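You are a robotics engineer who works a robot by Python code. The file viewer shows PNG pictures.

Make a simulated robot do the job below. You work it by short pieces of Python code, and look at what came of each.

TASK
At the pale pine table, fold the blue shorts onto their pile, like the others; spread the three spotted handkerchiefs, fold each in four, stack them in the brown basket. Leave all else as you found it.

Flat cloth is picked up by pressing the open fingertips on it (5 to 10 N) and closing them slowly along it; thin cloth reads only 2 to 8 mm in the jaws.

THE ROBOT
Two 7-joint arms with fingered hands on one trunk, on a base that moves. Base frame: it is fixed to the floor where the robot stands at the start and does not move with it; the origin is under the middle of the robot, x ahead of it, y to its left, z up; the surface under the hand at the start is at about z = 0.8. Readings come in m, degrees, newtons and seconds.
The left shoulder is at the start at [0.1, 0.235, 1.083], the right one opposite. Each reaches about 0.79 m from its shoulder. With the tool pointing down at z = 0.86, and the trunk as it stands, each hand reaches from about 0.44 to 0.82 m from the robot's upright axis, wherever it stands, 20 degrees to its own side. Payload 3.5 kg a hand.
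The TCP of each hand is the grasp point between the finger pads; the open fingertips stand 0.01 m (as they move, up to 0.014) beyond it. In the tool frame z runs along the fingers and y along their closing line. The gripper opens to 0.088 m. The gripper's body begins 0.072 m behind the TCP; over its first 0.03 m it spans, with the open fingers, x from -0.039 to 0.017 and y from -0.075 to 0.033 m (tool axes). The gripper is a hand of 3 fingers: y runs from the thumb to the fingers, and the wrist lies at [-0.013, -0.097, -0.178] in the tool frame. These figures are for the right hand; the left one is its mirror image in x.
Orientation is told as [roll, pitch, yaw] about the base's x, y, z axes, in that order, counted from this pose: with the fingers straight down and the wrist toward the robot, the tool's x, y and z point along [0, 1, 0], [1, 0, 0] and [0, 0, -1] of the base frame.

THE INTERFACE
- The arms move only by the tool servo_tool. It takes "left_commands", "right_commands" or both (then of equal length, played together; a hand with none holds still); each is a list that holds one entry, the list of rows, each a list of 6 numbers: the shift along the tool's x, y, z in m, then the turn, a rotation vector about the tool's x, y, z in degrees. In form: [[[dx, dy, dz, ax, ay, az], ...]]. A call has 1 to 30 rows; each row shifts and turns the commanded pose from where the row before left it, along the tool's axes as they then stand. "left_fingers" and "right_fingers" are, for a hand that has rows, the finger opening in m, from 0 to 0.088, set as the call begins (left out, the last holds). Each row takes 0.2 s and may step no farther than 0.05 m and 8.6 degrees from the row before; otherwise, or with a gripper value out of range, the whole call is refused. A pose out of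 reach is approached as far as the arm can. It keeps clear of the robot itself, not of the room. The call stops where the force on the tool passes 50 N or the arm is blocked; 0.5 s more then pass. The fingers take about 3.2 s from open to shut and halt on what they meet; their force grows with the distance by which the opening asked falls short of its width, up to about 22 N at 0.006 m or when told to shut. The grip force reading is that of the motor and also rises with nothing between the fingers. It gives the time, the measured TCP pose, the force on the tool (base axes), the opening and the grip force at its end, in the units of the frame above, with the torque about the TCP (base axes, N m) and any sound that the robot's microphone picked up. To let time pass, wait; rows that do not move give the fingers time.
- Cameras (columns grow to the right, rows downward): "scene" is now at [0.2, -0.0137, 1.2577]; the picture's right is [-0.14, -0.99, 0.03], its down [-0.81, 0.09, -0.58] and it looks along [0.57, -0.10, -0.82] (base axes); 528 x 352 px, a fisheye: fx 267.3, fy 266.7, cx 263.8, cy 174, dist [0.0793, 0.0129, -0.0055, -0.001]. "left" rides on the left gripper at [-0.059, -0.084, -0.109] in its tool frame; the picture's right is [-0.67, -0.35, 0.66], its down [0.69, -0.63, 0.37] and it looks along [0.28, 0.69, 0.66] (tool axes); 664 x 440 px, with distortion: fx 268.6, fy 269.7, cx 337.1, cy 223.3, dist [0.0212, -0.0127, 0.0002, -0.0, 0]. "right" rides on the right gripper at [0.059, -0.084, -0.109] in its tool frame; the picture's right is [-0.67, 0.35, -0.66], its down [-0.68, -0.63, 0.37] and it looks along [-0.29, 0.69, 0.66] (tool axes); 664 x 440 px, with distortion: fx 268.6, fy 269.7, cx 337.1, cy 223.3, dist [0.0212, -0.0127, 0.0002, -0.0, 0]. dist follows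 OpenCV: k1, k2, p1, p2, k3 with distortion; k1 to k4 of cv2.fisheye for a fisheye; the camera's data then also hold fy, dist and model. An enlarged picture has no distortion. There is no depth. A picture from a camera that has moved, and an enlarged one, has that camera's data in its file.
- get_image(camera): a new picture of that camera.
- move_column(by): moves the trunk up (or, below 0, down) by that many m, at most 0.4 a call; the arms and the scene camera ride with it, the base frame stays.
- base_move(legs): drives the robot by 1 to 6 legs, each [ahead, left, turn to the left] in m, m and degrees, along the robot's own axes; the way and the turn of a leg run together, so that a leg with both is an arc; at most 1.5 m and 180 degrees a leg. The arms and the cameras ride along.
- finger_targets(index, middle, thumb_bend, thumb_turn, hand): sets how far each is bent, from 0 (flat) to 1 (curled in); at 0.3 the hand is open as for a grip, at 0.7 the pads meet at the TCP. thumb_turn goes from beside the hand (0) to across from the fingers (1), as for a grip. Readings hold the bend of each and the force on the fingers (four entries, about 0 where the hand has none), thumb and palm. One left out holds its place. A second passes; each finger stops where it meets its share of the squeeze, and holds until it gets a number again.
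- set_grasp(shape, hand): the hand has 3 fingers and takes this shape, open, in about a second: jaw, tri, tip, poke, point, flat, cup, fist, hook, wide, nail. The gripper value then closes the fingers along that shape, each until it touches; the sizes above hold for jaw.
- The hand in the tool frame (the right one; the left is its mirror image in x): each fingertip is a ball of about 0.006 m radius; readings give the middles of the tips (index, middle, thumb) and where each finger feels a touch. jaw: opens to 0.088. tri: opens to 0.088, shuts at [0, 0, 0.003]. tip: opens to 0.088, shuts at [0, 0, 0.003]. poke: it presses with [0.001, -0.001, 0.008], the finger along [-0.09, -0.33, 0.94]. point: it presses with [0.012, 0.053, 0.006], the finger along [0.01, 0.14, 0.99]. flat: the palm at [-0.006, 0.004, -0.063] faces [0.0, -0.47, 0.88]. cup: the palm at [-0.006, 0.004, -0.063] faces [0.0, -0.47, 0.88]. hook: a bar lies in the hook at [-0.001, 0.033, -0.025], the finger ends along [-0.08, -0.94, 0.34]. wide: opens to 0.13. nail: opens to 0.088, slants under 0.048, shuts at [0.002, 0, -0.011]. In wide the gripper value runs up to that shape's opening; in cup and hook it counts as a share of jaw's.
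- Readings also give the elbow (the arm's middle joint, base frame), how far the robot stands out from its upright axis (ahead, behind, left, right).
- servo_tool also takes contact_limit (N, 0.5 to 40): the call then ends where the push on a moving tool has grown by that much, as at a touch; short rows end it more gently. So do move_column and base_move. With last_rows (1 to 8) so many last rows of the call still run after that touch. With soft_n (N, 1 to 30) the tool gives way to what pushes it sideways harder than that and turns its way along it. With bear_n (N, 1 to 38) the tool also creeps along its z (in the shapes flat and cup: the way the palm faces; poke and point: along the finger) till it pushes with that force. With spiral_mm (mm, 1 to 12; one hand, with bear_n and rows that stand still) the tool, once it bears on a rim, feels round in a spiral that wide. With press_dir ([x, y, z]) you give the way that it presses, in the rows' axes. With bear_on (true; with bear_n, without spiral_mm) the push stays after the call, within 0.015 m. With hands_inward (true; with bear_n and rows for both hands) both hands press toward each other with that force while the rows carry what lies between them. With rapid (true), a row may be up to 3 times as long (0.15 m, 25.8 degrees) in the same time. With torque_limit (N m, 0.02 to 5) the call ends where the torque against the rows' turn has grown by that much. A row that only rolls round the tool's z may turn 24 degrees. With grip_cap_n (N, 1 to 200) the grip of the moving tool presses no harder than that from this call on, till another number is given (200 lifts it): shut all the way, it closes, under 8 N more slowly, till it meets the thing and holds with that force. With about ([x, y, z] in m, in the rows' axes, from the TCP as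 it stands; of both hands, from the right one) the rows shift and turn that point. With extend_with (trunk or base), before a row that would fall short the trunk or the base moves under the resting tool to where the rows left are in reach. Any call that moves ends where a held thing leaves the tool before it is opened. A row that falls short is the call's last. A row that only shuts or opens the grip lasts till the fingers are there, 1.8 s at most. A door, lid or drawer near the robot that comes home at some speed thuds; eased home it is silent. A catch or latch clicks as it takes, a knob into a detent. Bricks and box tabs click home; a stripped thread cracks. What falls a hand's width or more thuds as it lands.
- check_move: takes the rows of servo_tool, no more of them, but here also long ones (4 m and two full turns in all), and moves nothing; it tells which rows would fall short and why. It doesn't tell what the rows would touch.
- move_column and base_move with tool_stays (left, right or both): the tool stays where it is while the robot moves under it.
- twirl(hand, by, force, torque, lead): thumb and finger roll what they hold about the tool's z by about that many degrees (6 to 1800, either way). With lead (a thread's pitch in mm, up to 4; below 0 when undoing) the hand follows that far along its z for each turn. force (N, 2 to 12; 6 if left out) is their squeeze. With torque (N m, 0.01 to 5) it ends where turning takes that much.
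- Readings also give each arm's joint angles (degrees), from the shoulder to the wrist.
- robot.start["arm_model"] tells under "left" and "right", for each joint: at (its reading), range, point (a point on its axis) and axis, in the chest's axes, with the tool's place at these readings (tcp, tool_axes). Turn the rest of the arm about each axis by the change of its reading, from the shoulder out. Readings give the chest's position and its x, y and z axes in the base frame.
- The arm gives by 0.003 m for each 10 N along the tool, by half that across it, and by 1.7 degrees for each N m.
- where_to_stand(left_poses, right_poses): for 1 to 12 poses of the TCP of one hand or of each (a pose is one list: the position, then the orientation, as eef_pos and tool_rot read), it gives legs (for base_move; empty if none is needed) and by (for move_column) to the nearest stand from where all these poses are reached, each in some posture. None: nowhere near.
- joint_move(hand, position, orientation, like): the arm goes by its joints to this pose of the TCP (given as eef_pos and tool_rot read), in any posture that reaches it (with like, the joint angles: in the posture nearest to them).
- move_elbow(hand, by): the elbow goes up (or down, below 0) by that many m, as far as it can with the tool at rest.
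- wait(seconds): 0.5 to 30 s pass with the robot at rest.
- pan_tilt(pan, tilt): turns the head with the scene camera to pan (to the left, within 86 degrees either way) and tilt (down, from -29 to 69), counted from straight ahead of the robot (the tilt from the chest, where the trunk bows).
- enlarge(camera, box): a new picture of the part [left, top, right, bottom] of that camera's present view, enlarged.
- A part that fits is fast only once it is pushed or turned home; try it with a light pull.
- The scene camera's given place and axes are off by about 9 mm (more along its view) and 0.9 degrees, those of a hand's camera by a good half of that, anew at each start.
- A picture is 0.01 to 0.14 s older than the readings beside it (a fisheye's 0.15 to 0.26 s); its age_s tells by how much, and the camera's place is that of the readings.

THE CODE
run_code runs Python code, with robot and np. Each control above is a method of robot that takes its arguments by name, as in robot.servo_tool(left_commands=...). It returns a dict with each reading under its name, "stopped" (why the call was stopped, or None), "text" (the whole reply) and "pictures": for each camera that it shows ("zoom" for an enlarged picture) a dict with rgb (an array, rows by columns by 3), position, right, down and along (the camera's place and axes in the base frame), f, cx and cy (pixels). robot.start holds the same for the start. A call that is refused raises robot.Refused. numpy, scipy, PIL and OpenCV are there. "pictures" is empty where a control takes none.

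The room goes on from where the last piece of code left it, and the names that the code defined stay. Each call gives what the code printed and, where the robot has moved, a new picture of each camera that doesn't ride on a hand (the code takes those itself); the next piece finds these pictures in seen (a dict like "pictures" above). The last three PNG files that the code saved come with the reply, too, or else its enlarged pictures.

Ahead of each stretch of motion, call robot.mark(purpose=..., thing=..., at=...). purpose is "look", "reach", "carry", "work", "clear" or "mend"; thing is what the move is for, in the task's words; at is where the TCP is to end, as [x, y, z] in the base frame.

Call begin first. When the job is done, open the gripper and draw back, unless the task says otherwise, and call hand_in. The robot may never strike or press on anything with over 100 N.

Request:
begin()

```text
The code runs in /workdir/runs/start0.
time: 0.0
left_eef_pos: [0.5368, 0.1685, 0.9925]
left_tool_rot: [0.1, 0.0, 0.0]
left_ft_force: [0.0, 0.0, 0.0]
left_moment: [0.0, 0.0, 0.0]
left_opening: 0.0876
left_grip_force: 0.0
left_shape: jaw
left_bend: [0.3, 0.3, 0.3, 0.97]
left_finger forces: [0.1, 0.1, 0.0, 0.0, 0.0, 0.0]
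left_fingertips: [[-0.0052, 0.0489, 0.0026], [0.0096, 0.0503, 0.0028], [-0.0005, -0.0497, 0.001]]
left_joint angles: [83.7, 64.5, -45.9, 118.2, 100.5, -113.8, 104.2]
left_elbow: [0.328, 0.434, 1.089]
right_eef_pos: [0.4597, -0.3209, 0.9614]
right_tool_rot: [0.0, 0.1, 0.0]
right_ft_force: [0.0, 0.0, 0.0]
right_moment: [0.0, 0.0, 0.0]
right_opening: 0.0876
right_grip_force: 0.0
right_shape: jaw
right_bend: [0.3, 0.3, 0.3, 0.97]
right_finger forces: [0.0, 0.0, 0.0, 0.0, 0.0, 0.0]
right_fingertips: [[0.0052, 0.0485, 0.0019], [-0.009, 0.05, 0.003], [-0.0002, -0.0507, 0.0009]]
right_joint angles: [33.1, 99.3, -7.9, 131.3, -128.4, 81.0, -148.8]
right_elbow: [0.151, -0.53, 1.125]
trunk travel left (down, up): [-0.16, 0.294]
robot x, y, heading: [-0.0004, -0.0014, -0.0]
stands out: [0.6, 0.23, 0.5, 0.6]
chest position: [0.0421, -0.0006, 1.0785]
chest axes: [[0.9733, 0.0001, -0.2297], [0.0, 1.0, 0.0006], [0.2297, -0.0005, 0.9733]]
head pan, tilt: [-8.0, 41.6]
at 0 s; pictures: scene
```

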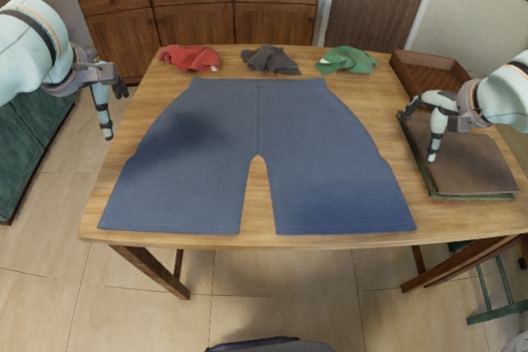

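```python
import numpy as np, cv2
from PIL import Image
print(robot.start.keys())
for k,v in robot.start['pictures'].items():
    print(k,{a:b for a,b in v.items() if a!='rgb'})
def save(rgb,name,scale=1):
    im=Image.fromarray(np.asarray(rgb).astype(np.uint8))
    if scale!=1: im=im.resize((int(im.width*scale),int(im.height*scale)),Image.LANCZOS)
    im.save(name)
r=robot.get_image(camera='scene'); S0=r['pictures']['scene']; save(S0['rgb'],'s.png',2.5)
r=robot.get_image(camera='right'); R0=r['pictures']['right']; save(R0['rgb'],'r.png',1.5)
r=robot.get_image(camera='left'); L0=r['pictures']['left']; save(L0['rgb'],'l.png',1.5)
for p in (S0,R0,L0): print({a:b for a,b in p.items() if a!='rgb'})
print(robot.start['arm_model'])
```

```text
dict_keys(['stopped', 'text', 'time', 'left_eef_pos', 'left_tool_rot', 'left_ft_force', 'left_moment', 'left_opening', 'left_grip_force', 'left_shape', 'left_bend', 'left_finger forces', 'left_fingertips', 'left_joint angles', 'left_elbow', 'right_eef_pos', 'right_tool_rot', 'right_ft_force', 'right_moment', 'right_opening', 'right_grip_force', 'right_shape', 'right_bend', 'right_finger forces', 'right_fingertips', 'right_joint angles', 'right_elbow', 'trunk travel left (down, up)', 'robot x, y, heading', 'stands out', 'chest position', 'chest axes', 'head pan, tilt', 'pictures', 'arm_model'])
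scene {'position': array([ 0.2   , -0.0137,  1.2577]), 'right': array([-0.1359, -0.9902,  0.0315]), 'down': array([-0.8114,  0.093 , -0.5771]), 'along': array([ 0.5685, -0.104 , -0.8161]), 'f': 267.3, 'cx': 263.8, 'cy': 174.0, 'fy': 266.7, 'dist': array([ 0.0793,  0.0129, -0.0055, -0.001 ]), 'model': 'fisheye', 'age_s': 0.176}
right {'position': array([ 0.3754, -0.2622,  1.0707]), 'right': array([ 0.3489, -0.6703,  0.655 ]), 'down': array([-0.6309, -0.6848, -0.3647]), 'along': array([ 0.693 , -0.286 , -0.6618]), 'f': 268.6, 'cx': 337.1, 'cy': 223.3, 'fy': 269.7, 'dist': array([ 0.0212, -0.0127,  0.0002, -0.    ,  0.    ]), 'model': 'radial', 'age_s': 0.043}
left {'position': array([0.4523, 0.1084, 1.1026]), 'right': array([-0.349 , -0.6691, -0.6561]), 'down': array([-0.6287,  0.6864, -0.3655]), 'along': array([ 0.695 ,  0.2849, -0.6602]), 'f': 268.6, 'cx': 337.1, 'cy': 223.3, 'fy': 269.7, 'dist': array([ 0.0212, -0.0127,  0.0002, -0.    ,  0.    ]), 'model': 'radial', 'age_s': 0.018}
{'position': array([ 0.2   , -0.0137,  1.2577]), 'right': array([-0.1359, -0.9902,  0.0315]), 'down': array([-0.8114,  0.093 , -0.5771]), 'along': array([ 0.5685, -0.104 , -0.8161]), 'f': 267.3, 'cx': 263.8, 'cy': 174.0, 'fy': 266.7, 'dist': array([ 0.0793,  0.0129, -0.0055, -0.001 ]), 'model': 'fisheye', 'age_s': 0.176}
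{'position': array([ 0.3754, -0.2622,  1.0707]), 'right': array([ 0.3489, -0.6703,  0.655 ]), 'down': array([-0.6309, -0.6848, -0.3647]), 'along': array([ 0.693 , -0.286 , -0.6618]), 'f': 268.6, 'cx': 337.1, 'cy': 223.3, 'fy': 269.7, 'dist': array([ 0.0212, -0.0127,  0.0002, -0.    ,  0.    ]), 'model': 'radial', 'age_s': 0.043}
{'position': array([0.4523, 0.1084, 1.1026]), 'right': array([-0.349 , -0.6691, -0.6561]), 'down': array([-0.6287,  0.6864, -0.3655]), 'along': array([ 0.695 ,  0.2849, -0.6602]), 'f': 268.6, 'cx': 337.1, 'cy': 223.3, 'fy': 269.7, 'dist': array([ 0.0212, -0.0127,  0.0002, -0.    ,  0.    ]), 'model': 'radial', 'age_s': 0.018}
{'left': {'at': [83.7, 64.48, -45.94, 118.16, 100.46, -113.82, 104.16], 'range': [[-66.0, 170.0], [-23.0, 147.0], [-147.0, 147.0], [2.0, 144.0], [-164.0, 164.0], [-164.0, 164.0], [-172.0, 172.0]], 'point': [[0.0361, 0.1736, 0.0005], [0.0558, 0.2358, 0.0174], [0.1167, 0.3012, 0.0308], [0.276, 0.4349, 0.0754], [0.3206, 0.3606, 0.1165], [0.3615, 0.1823, 0.1823], [0.404, 0.1823, 0.1473]], 'axis': [[0.0009, -0.9555, -0.295], [0.1064, -0.2932, 0.9501], [-0.6737, -0.724, -0.148], [0.432, -0.2234, -0.8737], [-0.2106, 0.917, -0.3386], [-0.92, 0.2125, -0.3293], [-0.7714, 0.0004, 0.6364]], 'slides': [False, False, False, False, False, False, False], 'tcp': [0.4972, 0.1696, 0.0319], 'tool_axes': [[0.0007, 1.0, 0.0002], [0.9725, -0.0007, 0.2331], [0.2331, 0.0, -0.9725]]}, 'right': {'at': [33.12, 99.29, -7.93, 131.31, -128.35, 81.04, -148.79], 'range': [[-66.0, 170.0], [-23.0, 147.0], [-147.0, 147.0], [2.0, 144.0], [-164.0, 164.0], [-164.0, 164.0], [-172.0, 172.0]], 'point': [[0.036, -0.1724, 0.0007], [0.0469, -0.2388, 0.0038], [0.0536, -0.3274, 0.0204], [0.0954, -0.5298, 0.0708], [0.1717, -0.4792, 0.0993], [0.294, -0.3324, 0.1349], [0.3364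, -0.3324, 0.0998]], 'axis': [[-0.0011, -0.9552, 0.296], [-0.8357, -0.1617, -0.5249], [0.0744, -0.9802, 0.1835], [-0.4237, 0.1355, 0.8956], [0.629, 0.7555, 0.1833], [0.0996, 0.7404, -0.6648], [0.7701, -0.0009, -0.6379]], 'slides': [False, False, False, False, False, False, False], 'tcp': [0.4294, -0.3199, -0.0157], 'tool_axes': [[0.0009, 1.0, -0.0003], [0.9729, -0.0008, 0.2312], [0.2312, -0.0005, -0.9729]]}}
at 0 s; pictures: s.png, r.png, l.png
```

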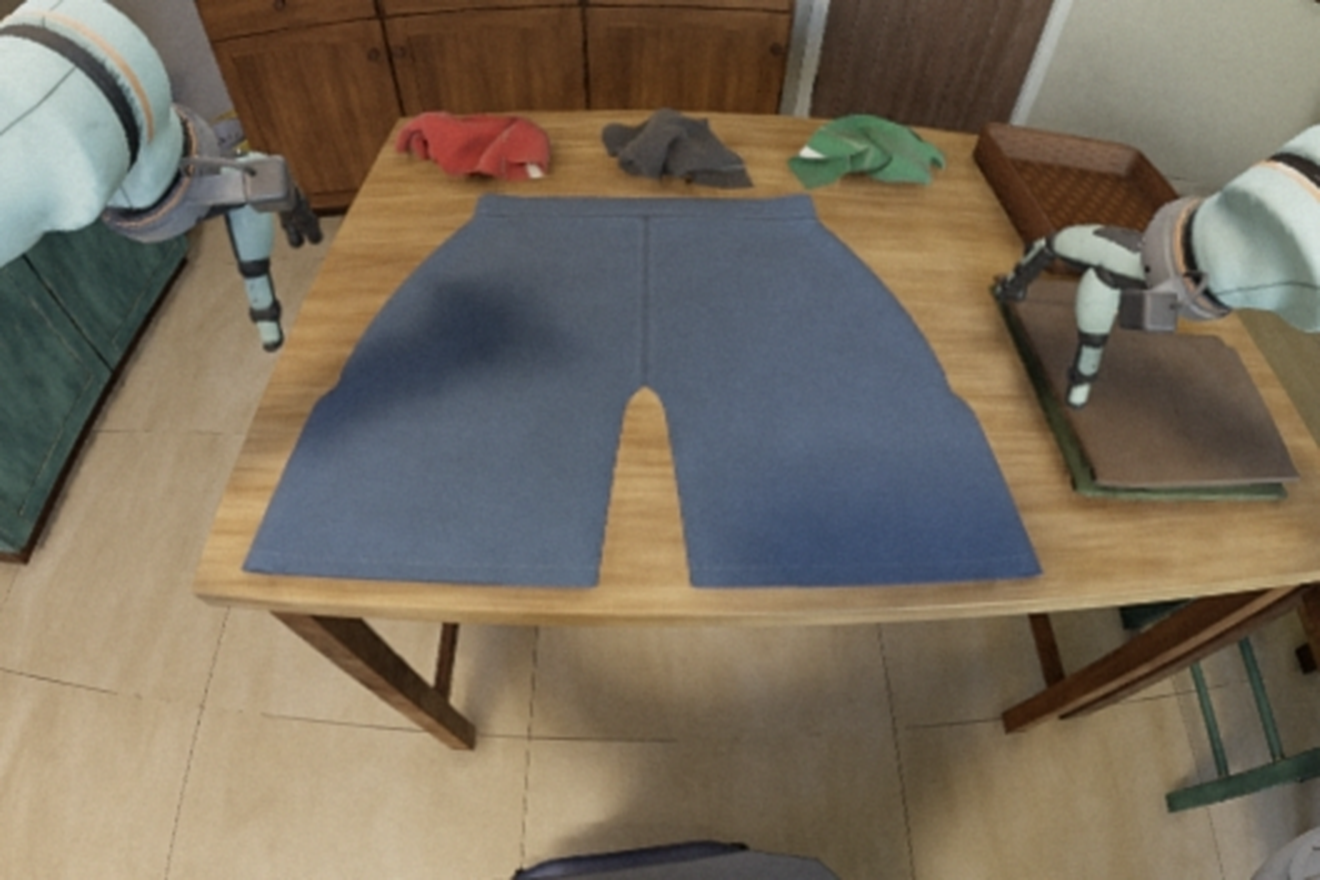

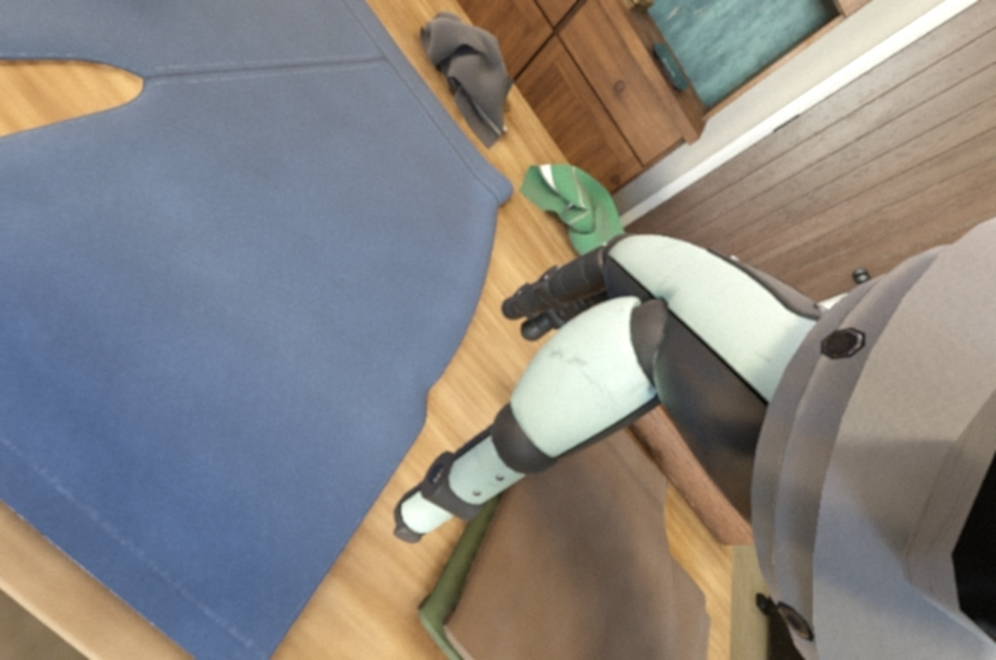

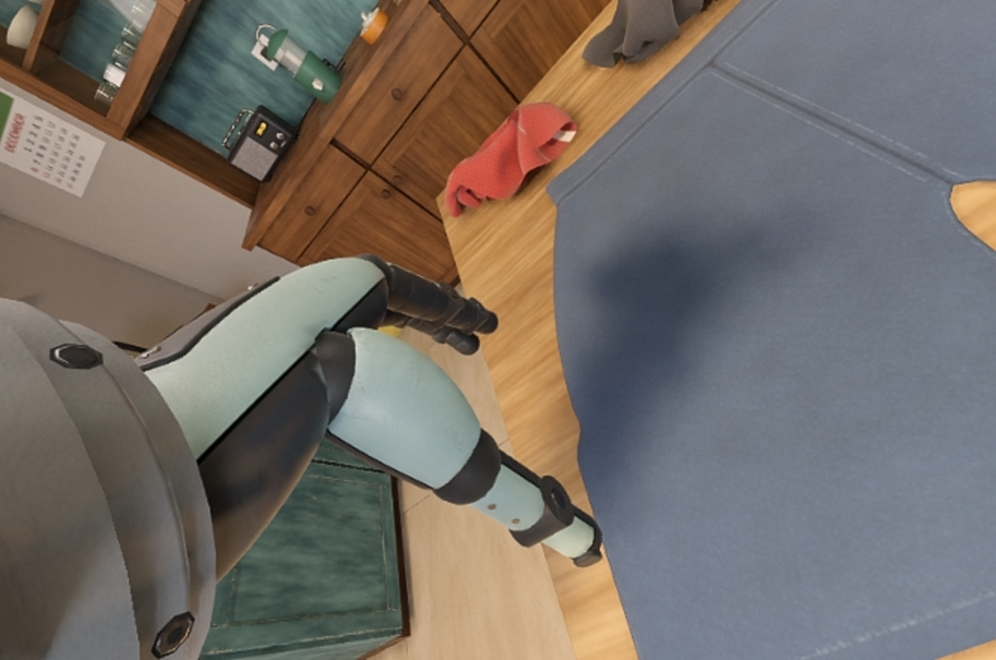

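```python
def project(P,pts):
    pts=np.asarray(pts,float).reshape(-1,3)
    d=pts-P['position']
    x=d@P['right'];y=d@P['down'];z=d@P['along']
    fx=P['f'];fy=P.get('fy',fx);m=P.get('model');k=P.get('dist')
    if m=='fisheye':
        r=np.hypot(x,y);th=np.arctan2(r,z)
        thd=th*(1+k[0]*th**2+k[1]*th**4+k[2]*th**6+k[3]*th**8)
        s=thd/np.maximum(r,1e-9);u=x*s;v=y*s
    else:
        zz=np.where(z>1e-3,z,1e-3);u=x/zz;v=y/zz
        if k is not None and m=='radial':
            r2=np.minimum(u*u+v*v,3.5);rad=1+k[0]*r2+k[1]*r2**2+k[4]*r2**3
            u,v=u*rad+2*k[2]*u*v+k[3]*(r2+2*u*u),v*rad+k[2]*(r2+2*v*v)+2*k[3]*u*v
    return np.stack([fx*u+P['cx'],fy*v+P['cy']],1)
def ray(P,uv):
    fx=P['f'];fy=P.get('fy',fx);m=P.get('model');k=P.get('dist')
    K=np.array([[fx,0,P['cx']],[0,fy,P['cy']],[0,0,1]])
    p=np.array(uv,float).reshape(-1,1,2)
    if m=='fisheye': n=cv2.fisheye.undistortPoints(p,K,np.array(k,float)).reshape(-1,2)
    elif m=='radial': n=cv2.undistortPoints(p,K,np.array(k,float)).reshape(-1,2)
    else: n=(p.reshape(-1,2)-[P['cx'],P['cy']])/[fx,fy]
    d=n[:,:1]*P['right']+n[:,1:]*P['down']+P['along']
    return d/np.linalg.norm(d,axis=1,keepdims=True)
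def onz(P,uv,z):
    d=ray(P,uv);t=(z-P['position'][2])/d[:,2]
    return P['position']+d*t[:,None]
def tri(obs):
    A=np.zeros((3,3));b=np.zeros(3)
    for P,uv in obs:
        d=ray(P,uv)[0];M=np.eye(3)-np.outer(d,d);A+=M;b+=M@P['position']
    X=np.linalg.solve(A,b)
    return X,[np.round(project(P,X)[0]-np.array(uv),1) for P,uv in obs]
def ortho(P,z,xr=(0.25,1.0),yr=(-0.8,0.4),res=0.001,grid=0.05,name=None,marks=None):
    xs=np.arange(xr[1],xr[0],-res);ys=np.arange(yr[1],yr[0],-res)
    X,Y=np.meshgrid(xs,ys,indexing='ij')
    uv=project(P,np.stack([X.ravel(),Y.ravel(),np.full(X.size,z)],1)).astype(np.float32).reshape(X.shape+(2,))
    im=cv2.remap(np.ascontiguousarray(P['rgb']).astype(np.uint8),uv[...,0],uv[...,1],cv2.INTER_CUBIC)
    if grid:
        ov=im.copy()
        for gx in np.arange(np.ceil(xr[0]/grid)*grid,xr[1],grid):
            i=int(round((xr[1]-gx)/res));cv2.line(ov,(0,i),(im.shape[1],i),(255,255,255),1)
        for gy in np.arange(np.ceil(yr[0]/grid)*grid,yr[1],grid):
            j=int(round((yr[1]-gy)/res));cv2.line(ov,(j,0),(j,im.shape[0]),(255,255,255),1)
        im=cv2.addWeighted(im,0.8,ov,0.2,0)
        for gx in np.arange(np.ceil(xr[0]/grid)*grid,xr[1],grid):
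            i=int(round((xr[1]-gx)/res));cv2.putText(im,'%.2f'%gx,(2,i-2),cv2.FONT_HERSHEY_SIMPLEX,0.4,(255,255,0),1)
        for gy in np.arange(np.ceil(yr[0]/grid)*grid,yr[1],grid):
            j=int(round((yr[1]-gy)/res));cv2.putText(im,'%.2f'%gy,(j-16,12),cv2.FONT_HERSHEY_SIMPLEX,0.38,(255,255,0),1)
    if marks is not None:
        for m in marks:
            cv2.drawMarker(im,(int(round((yr[1]-m[1])/res)),int(round((xr[1]-m[0])/res))),(255,0,255),cv2.MARKER_CROSS,10,1)
    if name: save(im,name)
    return im
# stereo on the shorts
print('crotch',tri([(S0,(645/2.5,386/2.5)),(R0,(144/1.5,82/1.5)),(L0,(951/1.5,188/1.5))]))
print('seam top',tri([(S0,(647/2.5,216/2.5)),(R0,(383/1.5,60/1.5)),(L0,(714/1.5,66/1.5))]))
print('wl',tri([(S0,(481/2.5,196/2.5)),(L0,(546/1.5,188/1.5))]))
print('wr',tri([(S0,(810/2.5,195/2.5)),(R0,(513/1.5,186/1.5))]))
ortho(S0,0.8,name='o.png')
z=robot.enlarge(camera='scene',box=[380,90,528,210])['pictures']['zoom'];save(z['rgb'],'z1.png');print(z['rgb'].shape)
z=robot.enlarge(camera='scene',box=[150,25,390,100])['pictures']['zoom'];save(z['rgb'],'z2.png');print(z['rgb'].shape)
```

```text
crotch (array([ 0.58310274, -0.06499578,  0.79389766]), [array([-1.2, -1.6]), array([0.2, 3. ]), array([3.4, 0.3])])
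seam top (array([ 0.82225299, -0.09670905,  0.80066378]), [array([-0.9, -0.2]), array([0.8, 0.5]), array([ 1.4, -0.4])])
wl (array([0.90083545, 0.09290259, 0.79732252]), [array([-0.1, -1.5]), array([1.7, 1.8])])
wr (array([ 0.81087559, -0.28399989,  0.82928985]), [array([ 0., -0.]), array([-0.,  0.])])
(528, 528, 3)
(528, 528, 3)
at 0 s; pictures: o.png, z1.png, z2.png
```

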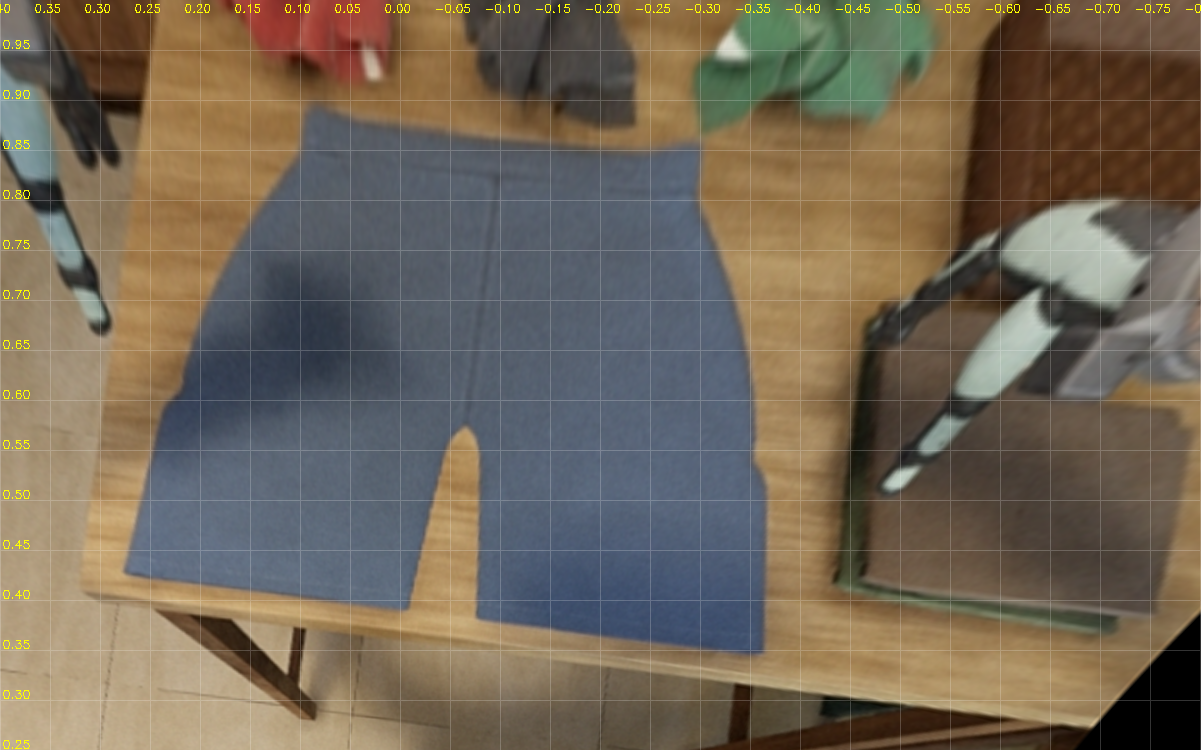

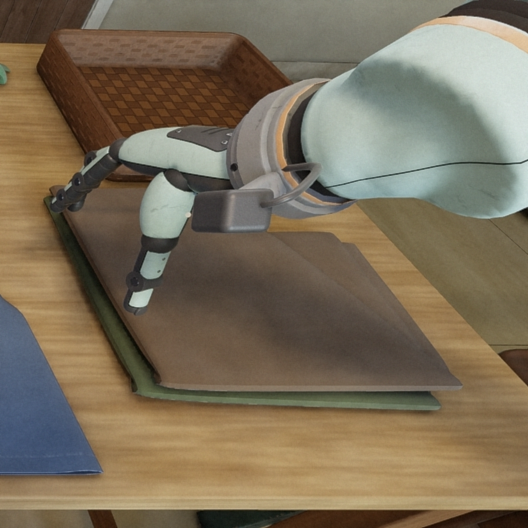

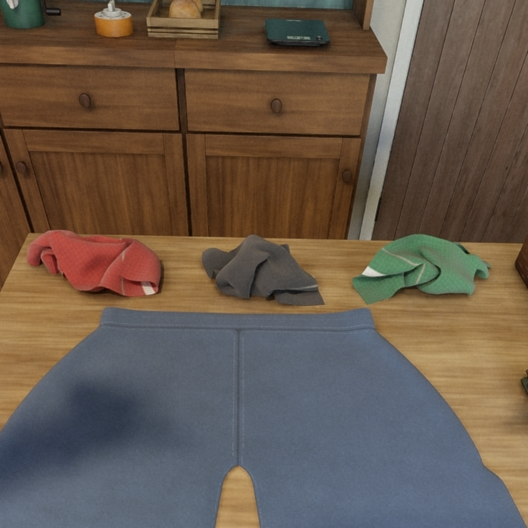

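```python
z=robot.enlarge(camera='scene',box=[440,120,528,208])['pictures']['zoom'];save(z['rgb'],'z1.png',1.8);Zp1=z
z=robot.enlarge(camera='scene',box=[388,105,488,205])['pictures']['zoom'];save(z['rgb'],'z2.png',1.8);Zp2=z
z=robot.enlarge(camera='right',box=[270,250,510,440])['pictures']['zoom'];save(z['rgb'],'z3.png',1.5);Zp3=z
print({a:b for a,b in z.items() if a!='rgb'})
```

```text
{'position': array([ 0.3754, -0.2622,  1.0707]), 'right': array([ 0.3489, -0.6703,  0.655 ]), 'down': array([-0.6309, -0.6848, -0.3647]), 'along': array([ 0.693 , -0.286 , -0.6618]), 'f': 630.9, 'cx': 208.8, 'cy': -62.0, 'age_s': 0.043}
at 0 s; pictures: z1.png, z2.png, z3.png
```

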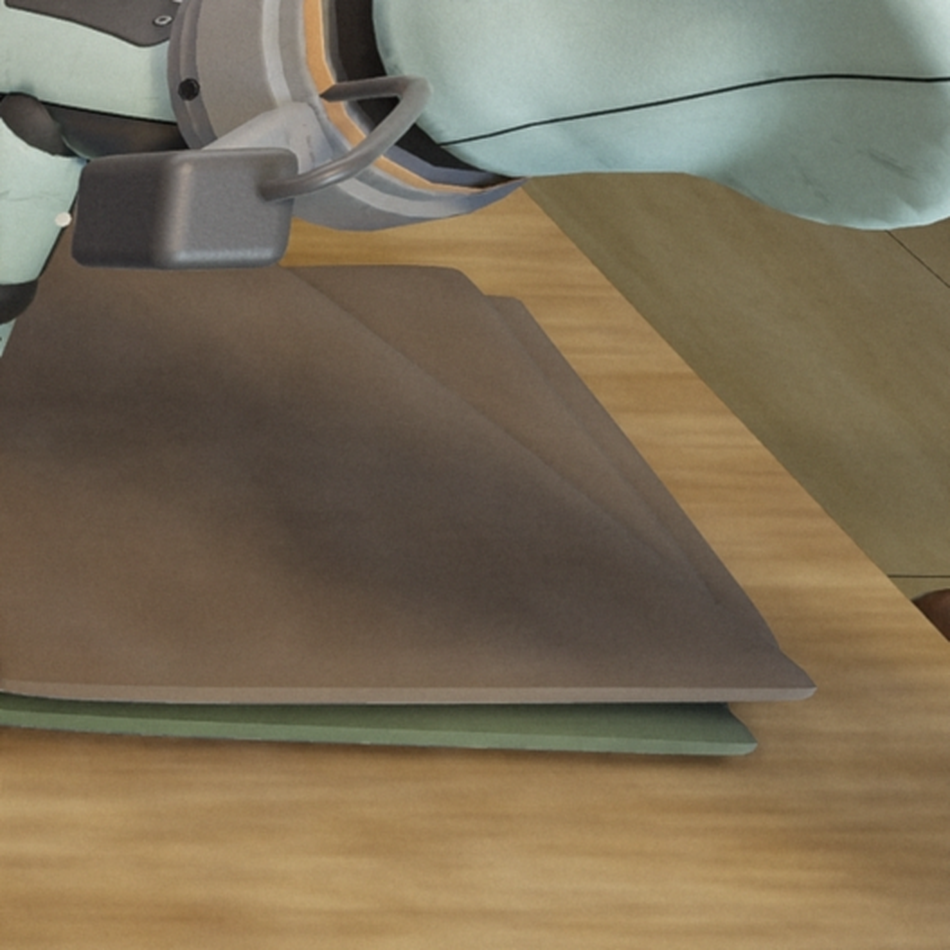

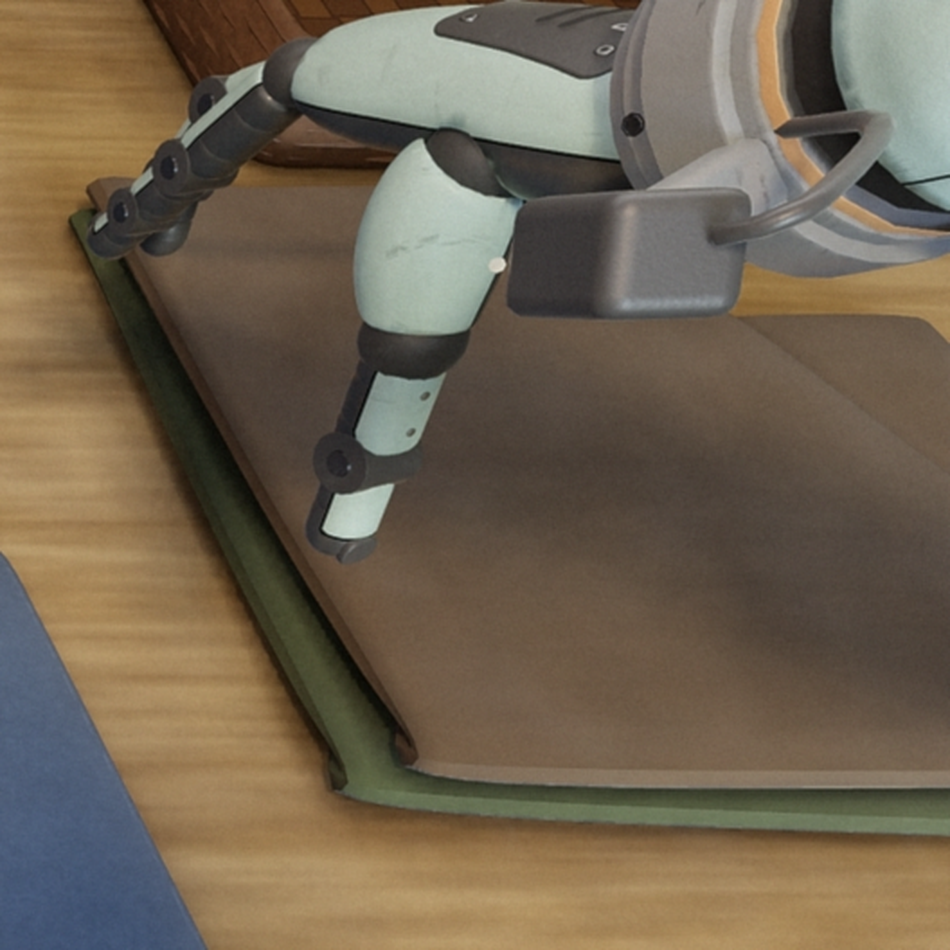

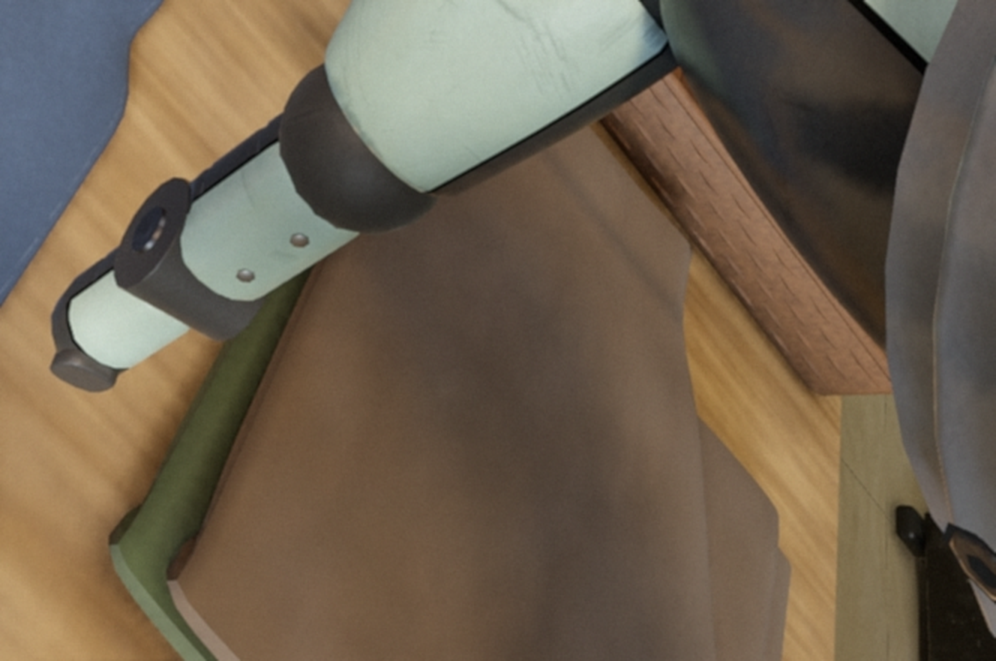

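```python
z=robot.enlarge(camera='scene',box=[388,70,528,210])['pictures']['zoom'];Zp4=z
a=ortho(Zp4,0.82,xr=(0.3,0.8),yr=(-0.85,-0.35),res=0.0007)
b=ortho(R0,0.82,xr=(0.3,0.8),yr=(-0.85,-0.35),res=0.0007)
save(np.hstack([a,b]),'o.png')
z=robot.enlarge(camera='scene',box=[80,60,440,260])['pictures']['zoom'];Zs=z;print({a:b for a,b in z.items() if a!='rgb'})
ortho(S0,0.797,xr=(0.25,1.25),yr=(-0.95,0.4),res=0.001,name='o2.png')
```

```text
{'position': array([ 0.2   , -0.0137,  1.2577]), 'right': array([-0.1359, -0.9902,  0.0315]), 'down': array([-0.8114,  0.093 , -0.5771]), 'along': array([ 0.5685, -0.104 , -0.8161]), 'f': 328.8, 'cx': 270.9, 'cy': 286.0, 'age_s': 0.176}
at 0 s; pictures: o.png, o2.png
```

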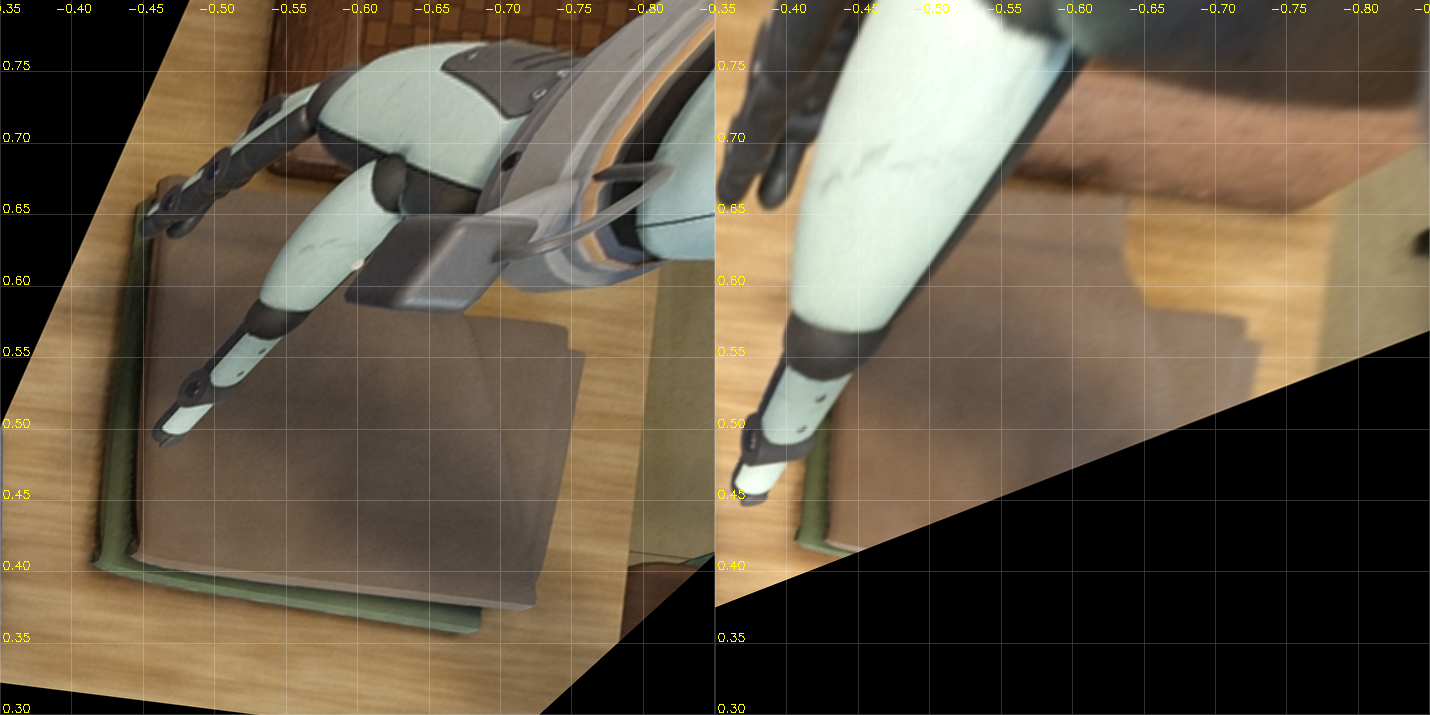

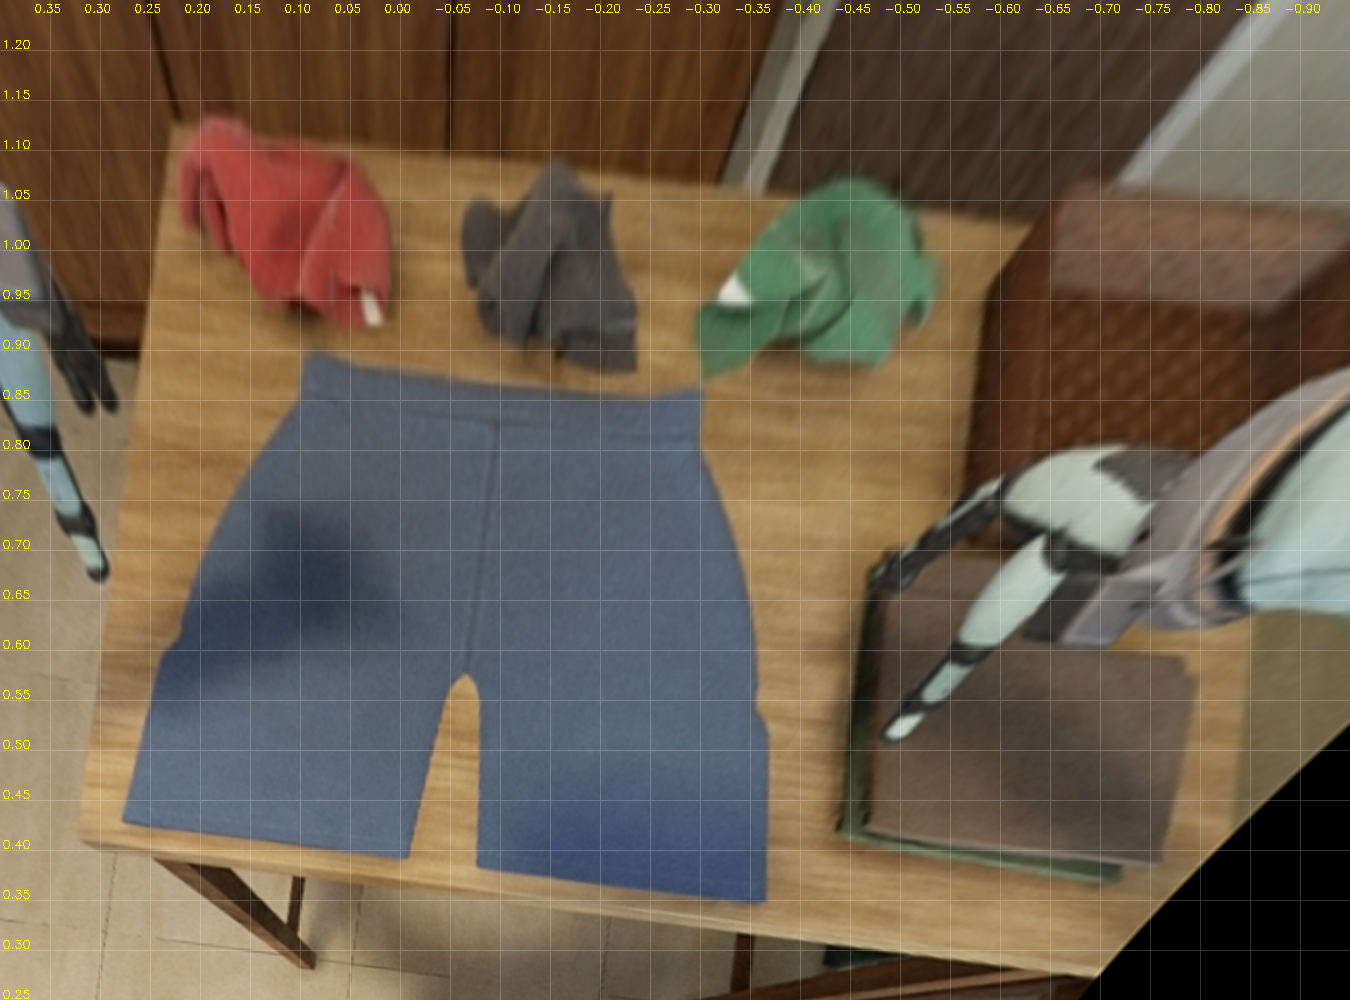

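```python
import time
def zoom(cam,box):
    return robot.enlarge(camera=cam,box=[int(round(b)) for b in box])['pictures']['zoom']
Hr=zoom('scene',[146,15,234,103]);Hk=zoom('scene',[226,15,314,103]);Hg=zoom('scene',[302,15,390,103])
save(np.vstack([cv2.resize(h['rgb'][130:400],None,fx=1.6,fy=1.6,interpolation=cv2.INTER_CUBIC) for h in (Hr,Hk,Hg)]),'z1.png')
E1=zoom('scene',[85,170,173,258]);E2=zoom('scene',[210,170,298,258]);E3=zoom('scene',[350,170,438,258])
save(np.hstack([h['rgb'] for h in (E1,E2,E3)]),'z2.png')
W1=zoom('left',[280,40,420,180]);W2=zoom('right',[290,70,430,210])
save(np.hstack([h['rgb'] for h in (W1,W2)]),'z3.png')
```

```text
at 0 s; pictures: z1.png, z2.png, z3.png
```

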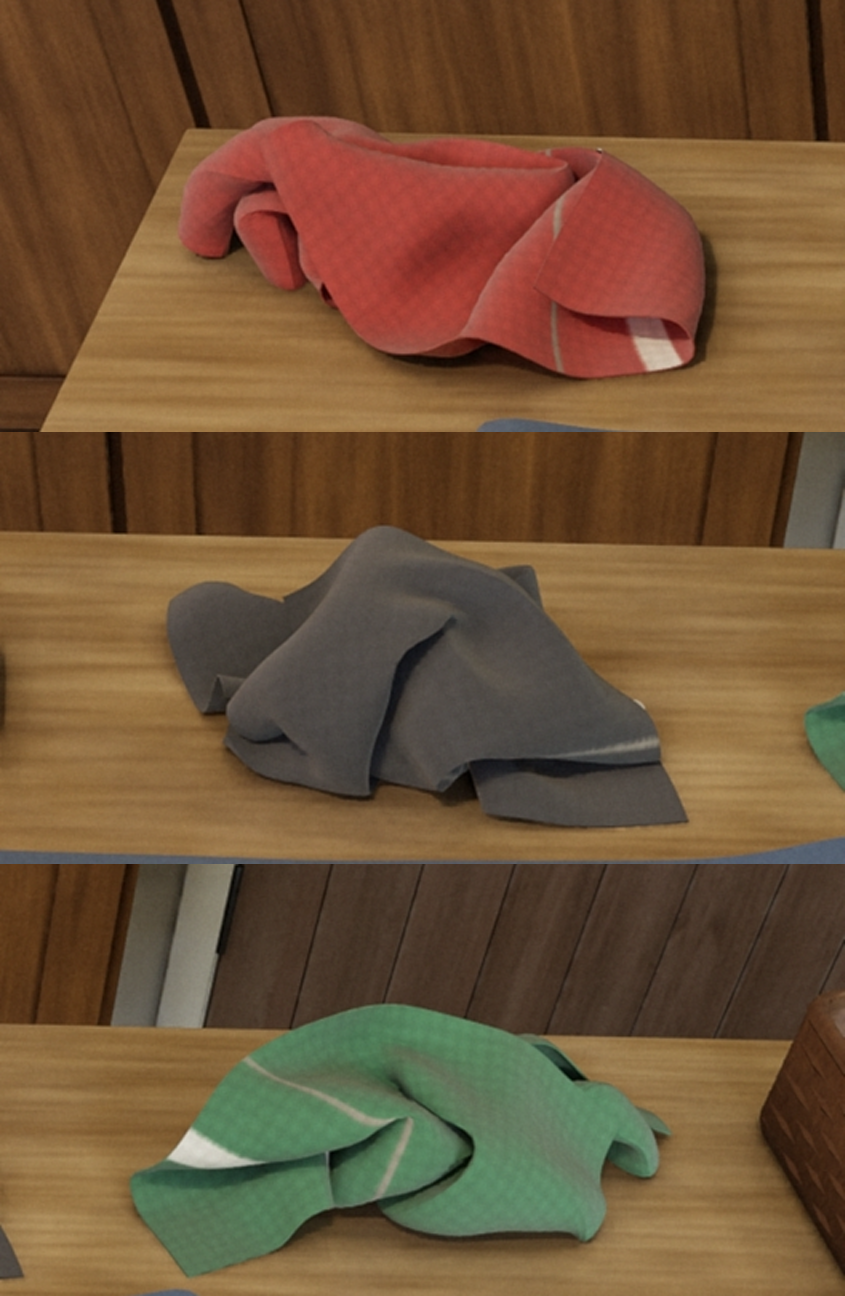

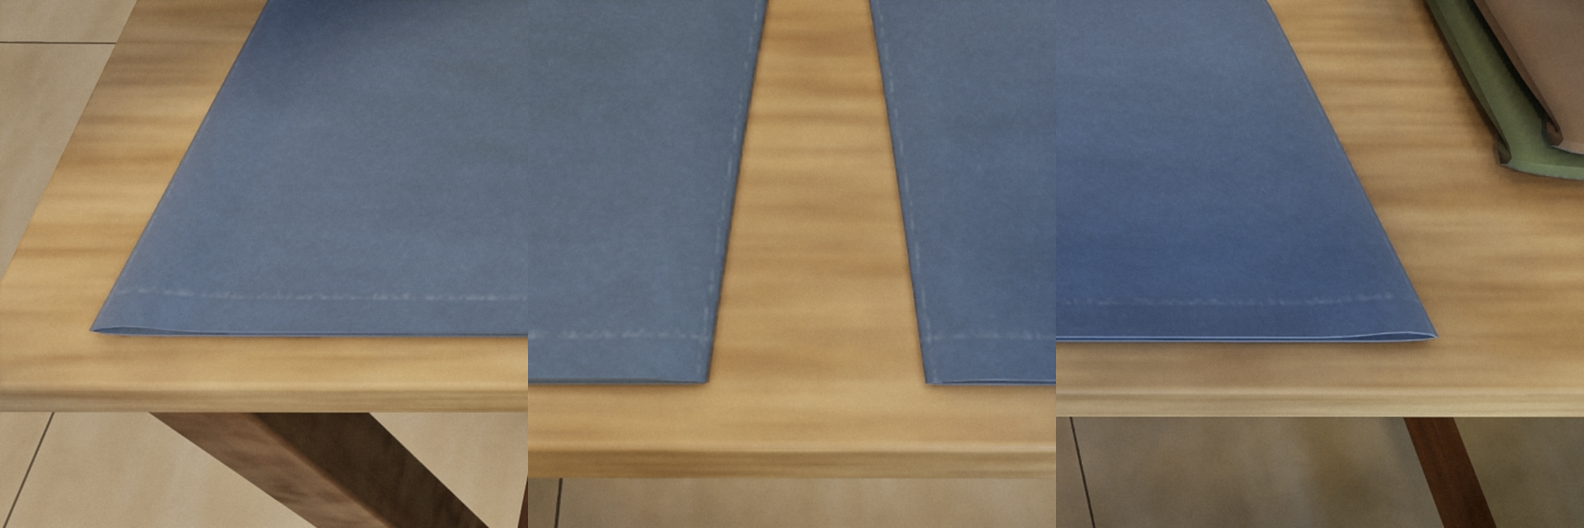

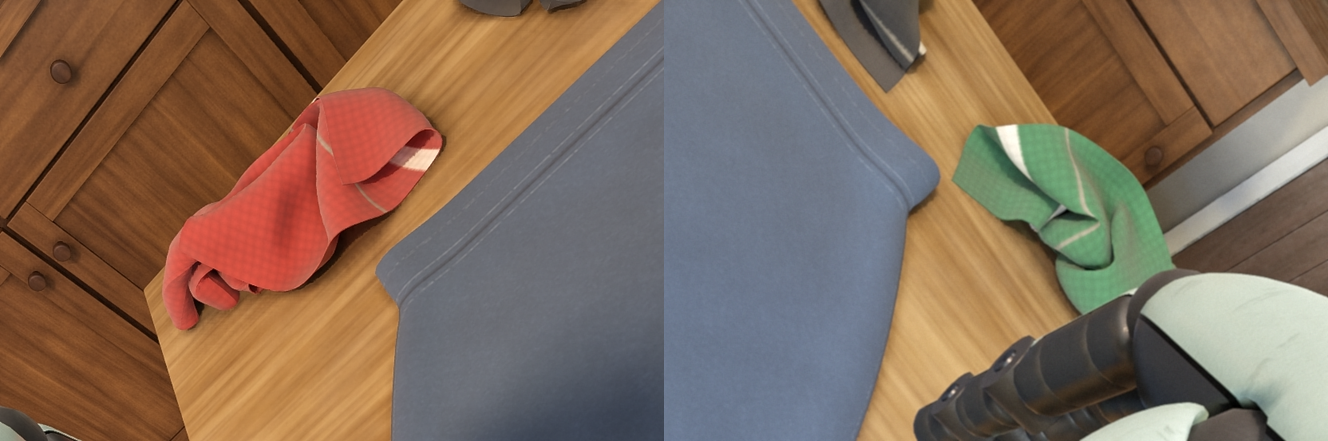

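```python
from scipy.spatial.transform import Rotation as Rot, Slerp
R00=np.array([[0,1,0],[1,0,0],[0,0,-1.]]).T
def rpy2R(rpy): return Rot.from_euler('xyz',rpy,degrees=True).as_matrix()@R00
def R2rpy(R): return Rot.from_matrix(R@R00.T).as_euler('xyz',degrees=True)
ST=dict(robot.start)
def upd(r):
    for k,v in r.items():
        if k not in('pictures',): ST[k]=v
    return r
def pose(h): return np.array(ST[h+'_eef_pos'],float),rpy2R(ST[h+'_tool_rot'])
def rows_from(p,R,poses):
    rows=[]
    for q,Q in poses:
        rows.append([float(x) for x in np.r_[R.T@(np.asarray(q)-p),np.degrees(Rot.from_matrix(R.T@Q).as_rotvec())]])
        p,R=np.asarray(q,float),Q
    return rows
def wts(L=None,R=None):
    kw={}
    if L: kw['left_poses']=[list(map(float,x)) for x in L]
    if R: kw['right_poses']=[list(map(float,x)) for x in R]
    r=robot.where_to_stand(**kw); return r
r=wts(L=[[0.85,0.08,0.805,0,0,0],[0.83,-0.1,0.97,0,0,0],[0.81,-0.28,0.815,0,0,0]],R=[[0.45,0.25,0.805,0,0,90],[0.41,-0.04,1.08,0,0,60],[0.37,-0.34,0.815,0,0,30]])
print(r)
r=wts(R=[[0.85,0.08,0.805,0,0,0],[0.83,-0.1,0.97,0,0,0],[0.81,-0.28,0.815,0,0,0]],L=[[0.45,0.25,0.805,0,0,-30],[0.41,-0.04,1.08,0,0,-60],[0.37,-0.34,0.815,0,0,-90]])
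print(r)
p,R=pose('left')
r=robot.check_move(left_commands=[rows_from(p,R,[([0.85,0.08,0.805],rpy2R([0,0,0]))])]);print(r)
p,R=pose('right')
r=robot.check_move(right_commands=[rows_from(p,R,[([0.85,0.08,0.805],rpy2R([0,0,30]))])]);print(r)
```

```text
{'stopped': None, 'text': 'legs: None\nby: None', 'legs': None, 'by': None, 'pictures': {}}
{'stopped': None, 'text': 'legs: None\nby: None', 'legs': None, 'by': None, 'pictures': {}}
{'stopped': None, 'text': 'left hand would fall short: row 1 (row 1: the arm is stretched; short by 0.09 m and 0.0 degrees; no clear posture reaches the last pose from here; it does with the base 0.1 m ahead and 0.0 to the left and the trunk moved by -0.15; with extend_with the robot looks for a place from which the rows are in reach)\nleft fingertips at the last pose, as now bent (base frame): [[0.898, 0.075, 0.805], [0.899, 0.089, 0.804], [0.799, 0.08, 0.806]]', 'left hand would fall short': 'row 1 (row 1: the arm is stretched; short by 0.09 m and 0.0 degrees; no clear posture reaches the last pose from here; it does with the base 0.1 m ahead and 0.0 to the left and the trunk moved by -0.15; with extend_with the robot looks for a place from which the rows are in reach)', 'left fingertips at the last pose, as now bent (base frame)': [[0.898, 0.075, 0.805], [0.899, 0.089, 0.804], [0.799, 0.08, 0.806]], 'pictures': {}}
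{'stopped': None, 'text': 'right hand would fall short: row 1 (row 1: joint 7 at its end (1 is at the shoulder); short by 0.167 m and 9.0 degrees; no clear posture reaches the last pose from here; it does with the base 0.2 m ahead and 0.0 to the left; with extend_with the robot looks for a place from which the rows are in reach)\nright fingertips at the last pose, as now bent (base frame): [[0.889, 0.108, 0.805], [0.897, 0.097, 0.804], [0.805, 0.055, 0.806]]', 'right hand would fall short': 'row 1 (row 1: joint 7 at its end (1 is at the shoulder); short by 0.167 m and 9.0 degrees; no clear posture reaches the last pose from here; it does with the base 0.2 m ahead and 0.0 to the left; with extend_with the robot looks for a place from which the rows are in reach)', 'right fingertips at the last pose, as now bent (base frame)': [[0.889, 0.108, 0.805], [0.897, 0.097, 0.804], [0.805, 0.055, 0.806]], 'pictures': {}}
at 0 s; pictures: scene
```

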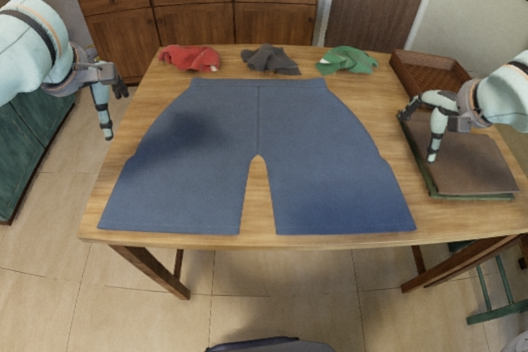

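```python
AM=robot.start['arm_model']
def rodr(a,t):
    K=np.array([[0,-a[2],a[1]],[a[2],0,-a[0]],[-a[1],a[0],0]]);return np.eye(3)+np.sin(t)*K+(1-np.cos(t))*K@K
ARM={}
for h in('left','right'):
    m=AM[h];ax=np.array(m['axis']);ax/=np.linalg.norm(ax,axis=1,keepdims=True)
    T=np.array(m['tool_axes']).T;U,_,V=np.linalg.svd(T)
    ARM[h]=dict(q0=np.radians(m['at']),ax=ax,pt=np.array(m['point']),tcp=np.array(m['tcp']),R=U@V,lim=np.radians(m['range']))
def fk(h,q):
    A=ARM[h];R=np.eye(3);t=np.zeros(3);axs=[];pts=[]
    for i in range(7):
        axs.append(R@A['ax'][i]);pts.append(R@A['pt'][i]+t)
        Ri=rodr(A['ax'][i],q[i]-A['q0'][i]);ti=A['pt'][i]-Ri@A['pt'][i]
        t=R@ti+t;R=R@Ri
    return R@A['tcp']+t,R@A['R'],np.array(axs),np.array(pts)
def chest():
    C=np.array(ST['chest axes']).T;U,_,V=np.linalg.svd(C);return np.array(ST['chest position']),U@V
def ik(h,p,R,q,ch=None,it=60,margin=np.radians(3),center=0.02):
    c,C=ch if ch is not None else chest()
    pl=C.T@(np.asarray(p)-c);Rl=C.T@R;lim=ARM[h]['lim'];q=np.array(q,float)
    mid=lim.mean(1);half=(lim[:,1]-lim[:,0])/2
    for k in range(it):
        pp,RR,axs,pts=fk(h,q)
        e=np.r_[pl-pp,0.25*Rot.from_matrix(Rl@RR.T).as_rotvec()]
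        if np.linalg.norm(e)<2e-4 and k>3: break
        J=np.vstack([np.cross(axs,pp-pts).T,0.25*axs.T])
        w=np.ones(7)
        for _ in range(3):
            Jw=J*w;Jp=Jw.T@np.linalg.inv(Jw@Jw.T+2e-4*np.eye(6))
            g=-center*10*((q-mid)/half)**7
            dq=w*(Jp@e+(np.eye(7)-Jp@Jw)@(g*w))
            bad=((q+dq<lim[:,0]+margin)&(dq<0))|((q+dq>lim[:,1]-margin)&(dq>0))
            if not (bad&(w>0)).any(): break
            w[bad]=0
        s=min(1,0.3/max(abs(dq).max(),1e-9));q=np.clip(q+s*dq,lim[:,0]+margin,lim[:,1]-margin)
    pp,RR,axs,pts=fk(h,q)
    return q,np.linalg.norm(pl-pp),np.degrees(Rot.from_matrix(Rl@RR.T).magnitude()),(C@pts.T).T+c
for h in('left','right'):
    q=np.radians(ST[h+'_joint angles']);p,R,axs,pts=fk(h,q);c,C=chest()
    print(h,C@p+c,R2rpy(C@R));print(np.round((C@pts.T).T+c,3));print(np.round((C@axs.T).T,2))
    print(np.linalg.norm(np.diff(pts,axis=0),axis=1))
for x in (0.7,0.8,0.85,0.9,1.0):
    print(x,wts(L=[[x,0.08,0.805,0,0,0]])['text'].replace('\n',' '))
for x in (0.3,0.35,0.4,0.45):
    print(x,wts(L=[[x,0.08,0.805,0,0,0]])['text'].replace('\n',' '))
```

```text
left [0.53312531 0.16888819 0.99565993] [-0.03441753 -0.20294079 -0.04239803]
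[[0.077 0.173 1.071]
 [0.1   0.235 1.083]
 [0.163 0.301 1.082]
 [0.328 0.434 1.089]
 [0.381 0.36  1.119]
 [0.436 0.182 1.173]
 [0.469 0.182 1.129]]
[[-0.07 -0.96 -0.29]
 [ 0.32 -0.29  0.9 ]
 [-0.69 -0.72  0.01]
 [ 0.22 -0.22 -0.95]
 [-0.28  0.92 -0.28]
 [-0.97  0.21 -0.11]
 [-0.6   0.    0.8 ]]
[0.06739837 0.09036332 0.21270012 0.09591069 0.19440509 0.05505679]
right [ 0.45666123 -0.32058443  0.96461865] [-0.03845144 -0.16957423 -0.02723342]
[[ 0.077 -0.173  1.071]
 [ 0.089 -0.239  1.071]
 [ 0.099 -0.328  1.086]
 [ 0.151 -0.53   1.125]
 [ 0.232 -0.48   1.136]
 [ 0.359 -0.333  1.142]
 [ 0.392 -0.333  1.098]]
[[ 0.07 -0.96  0.29]
 [-0.93 -0.16 -0.32]
 [ 0.11 -0.98  0.16]
 [-0.21  0.14  0.97]
 [ 0.65  0.76  0.03]
 [-0.05  0.74 -0.67]
 [ 0.6  -0.   -0.8 ]]
[0.06736008 0.09039032 0.2127279  0.09588691 0.19435763 0.05504335]
0.7 legs: [[0.075, 0.0, 0.0]] by: 0.0
0.8 legs: [[0.15, -0.075, 0.0]] by: 0.0
0.85 legs: [[0.15, -0.075, 0.0]] by: -0.1
0.9 legs: [[0.15, 0.0, 0.0], [0.0, 0.0, -15.0]] by: -0.1
1.0 legs: [[0.225, -0.075, 0.0], [0.0, 0.0, -30.0]] by: 0.0
0.3 legs: [] by: 0.1
0.35 legs: [] by: 0.0
0.4 legs: [] by: 0.0
0.45 legs: [] by: 0.0
at 0 s; pictures: scene
```

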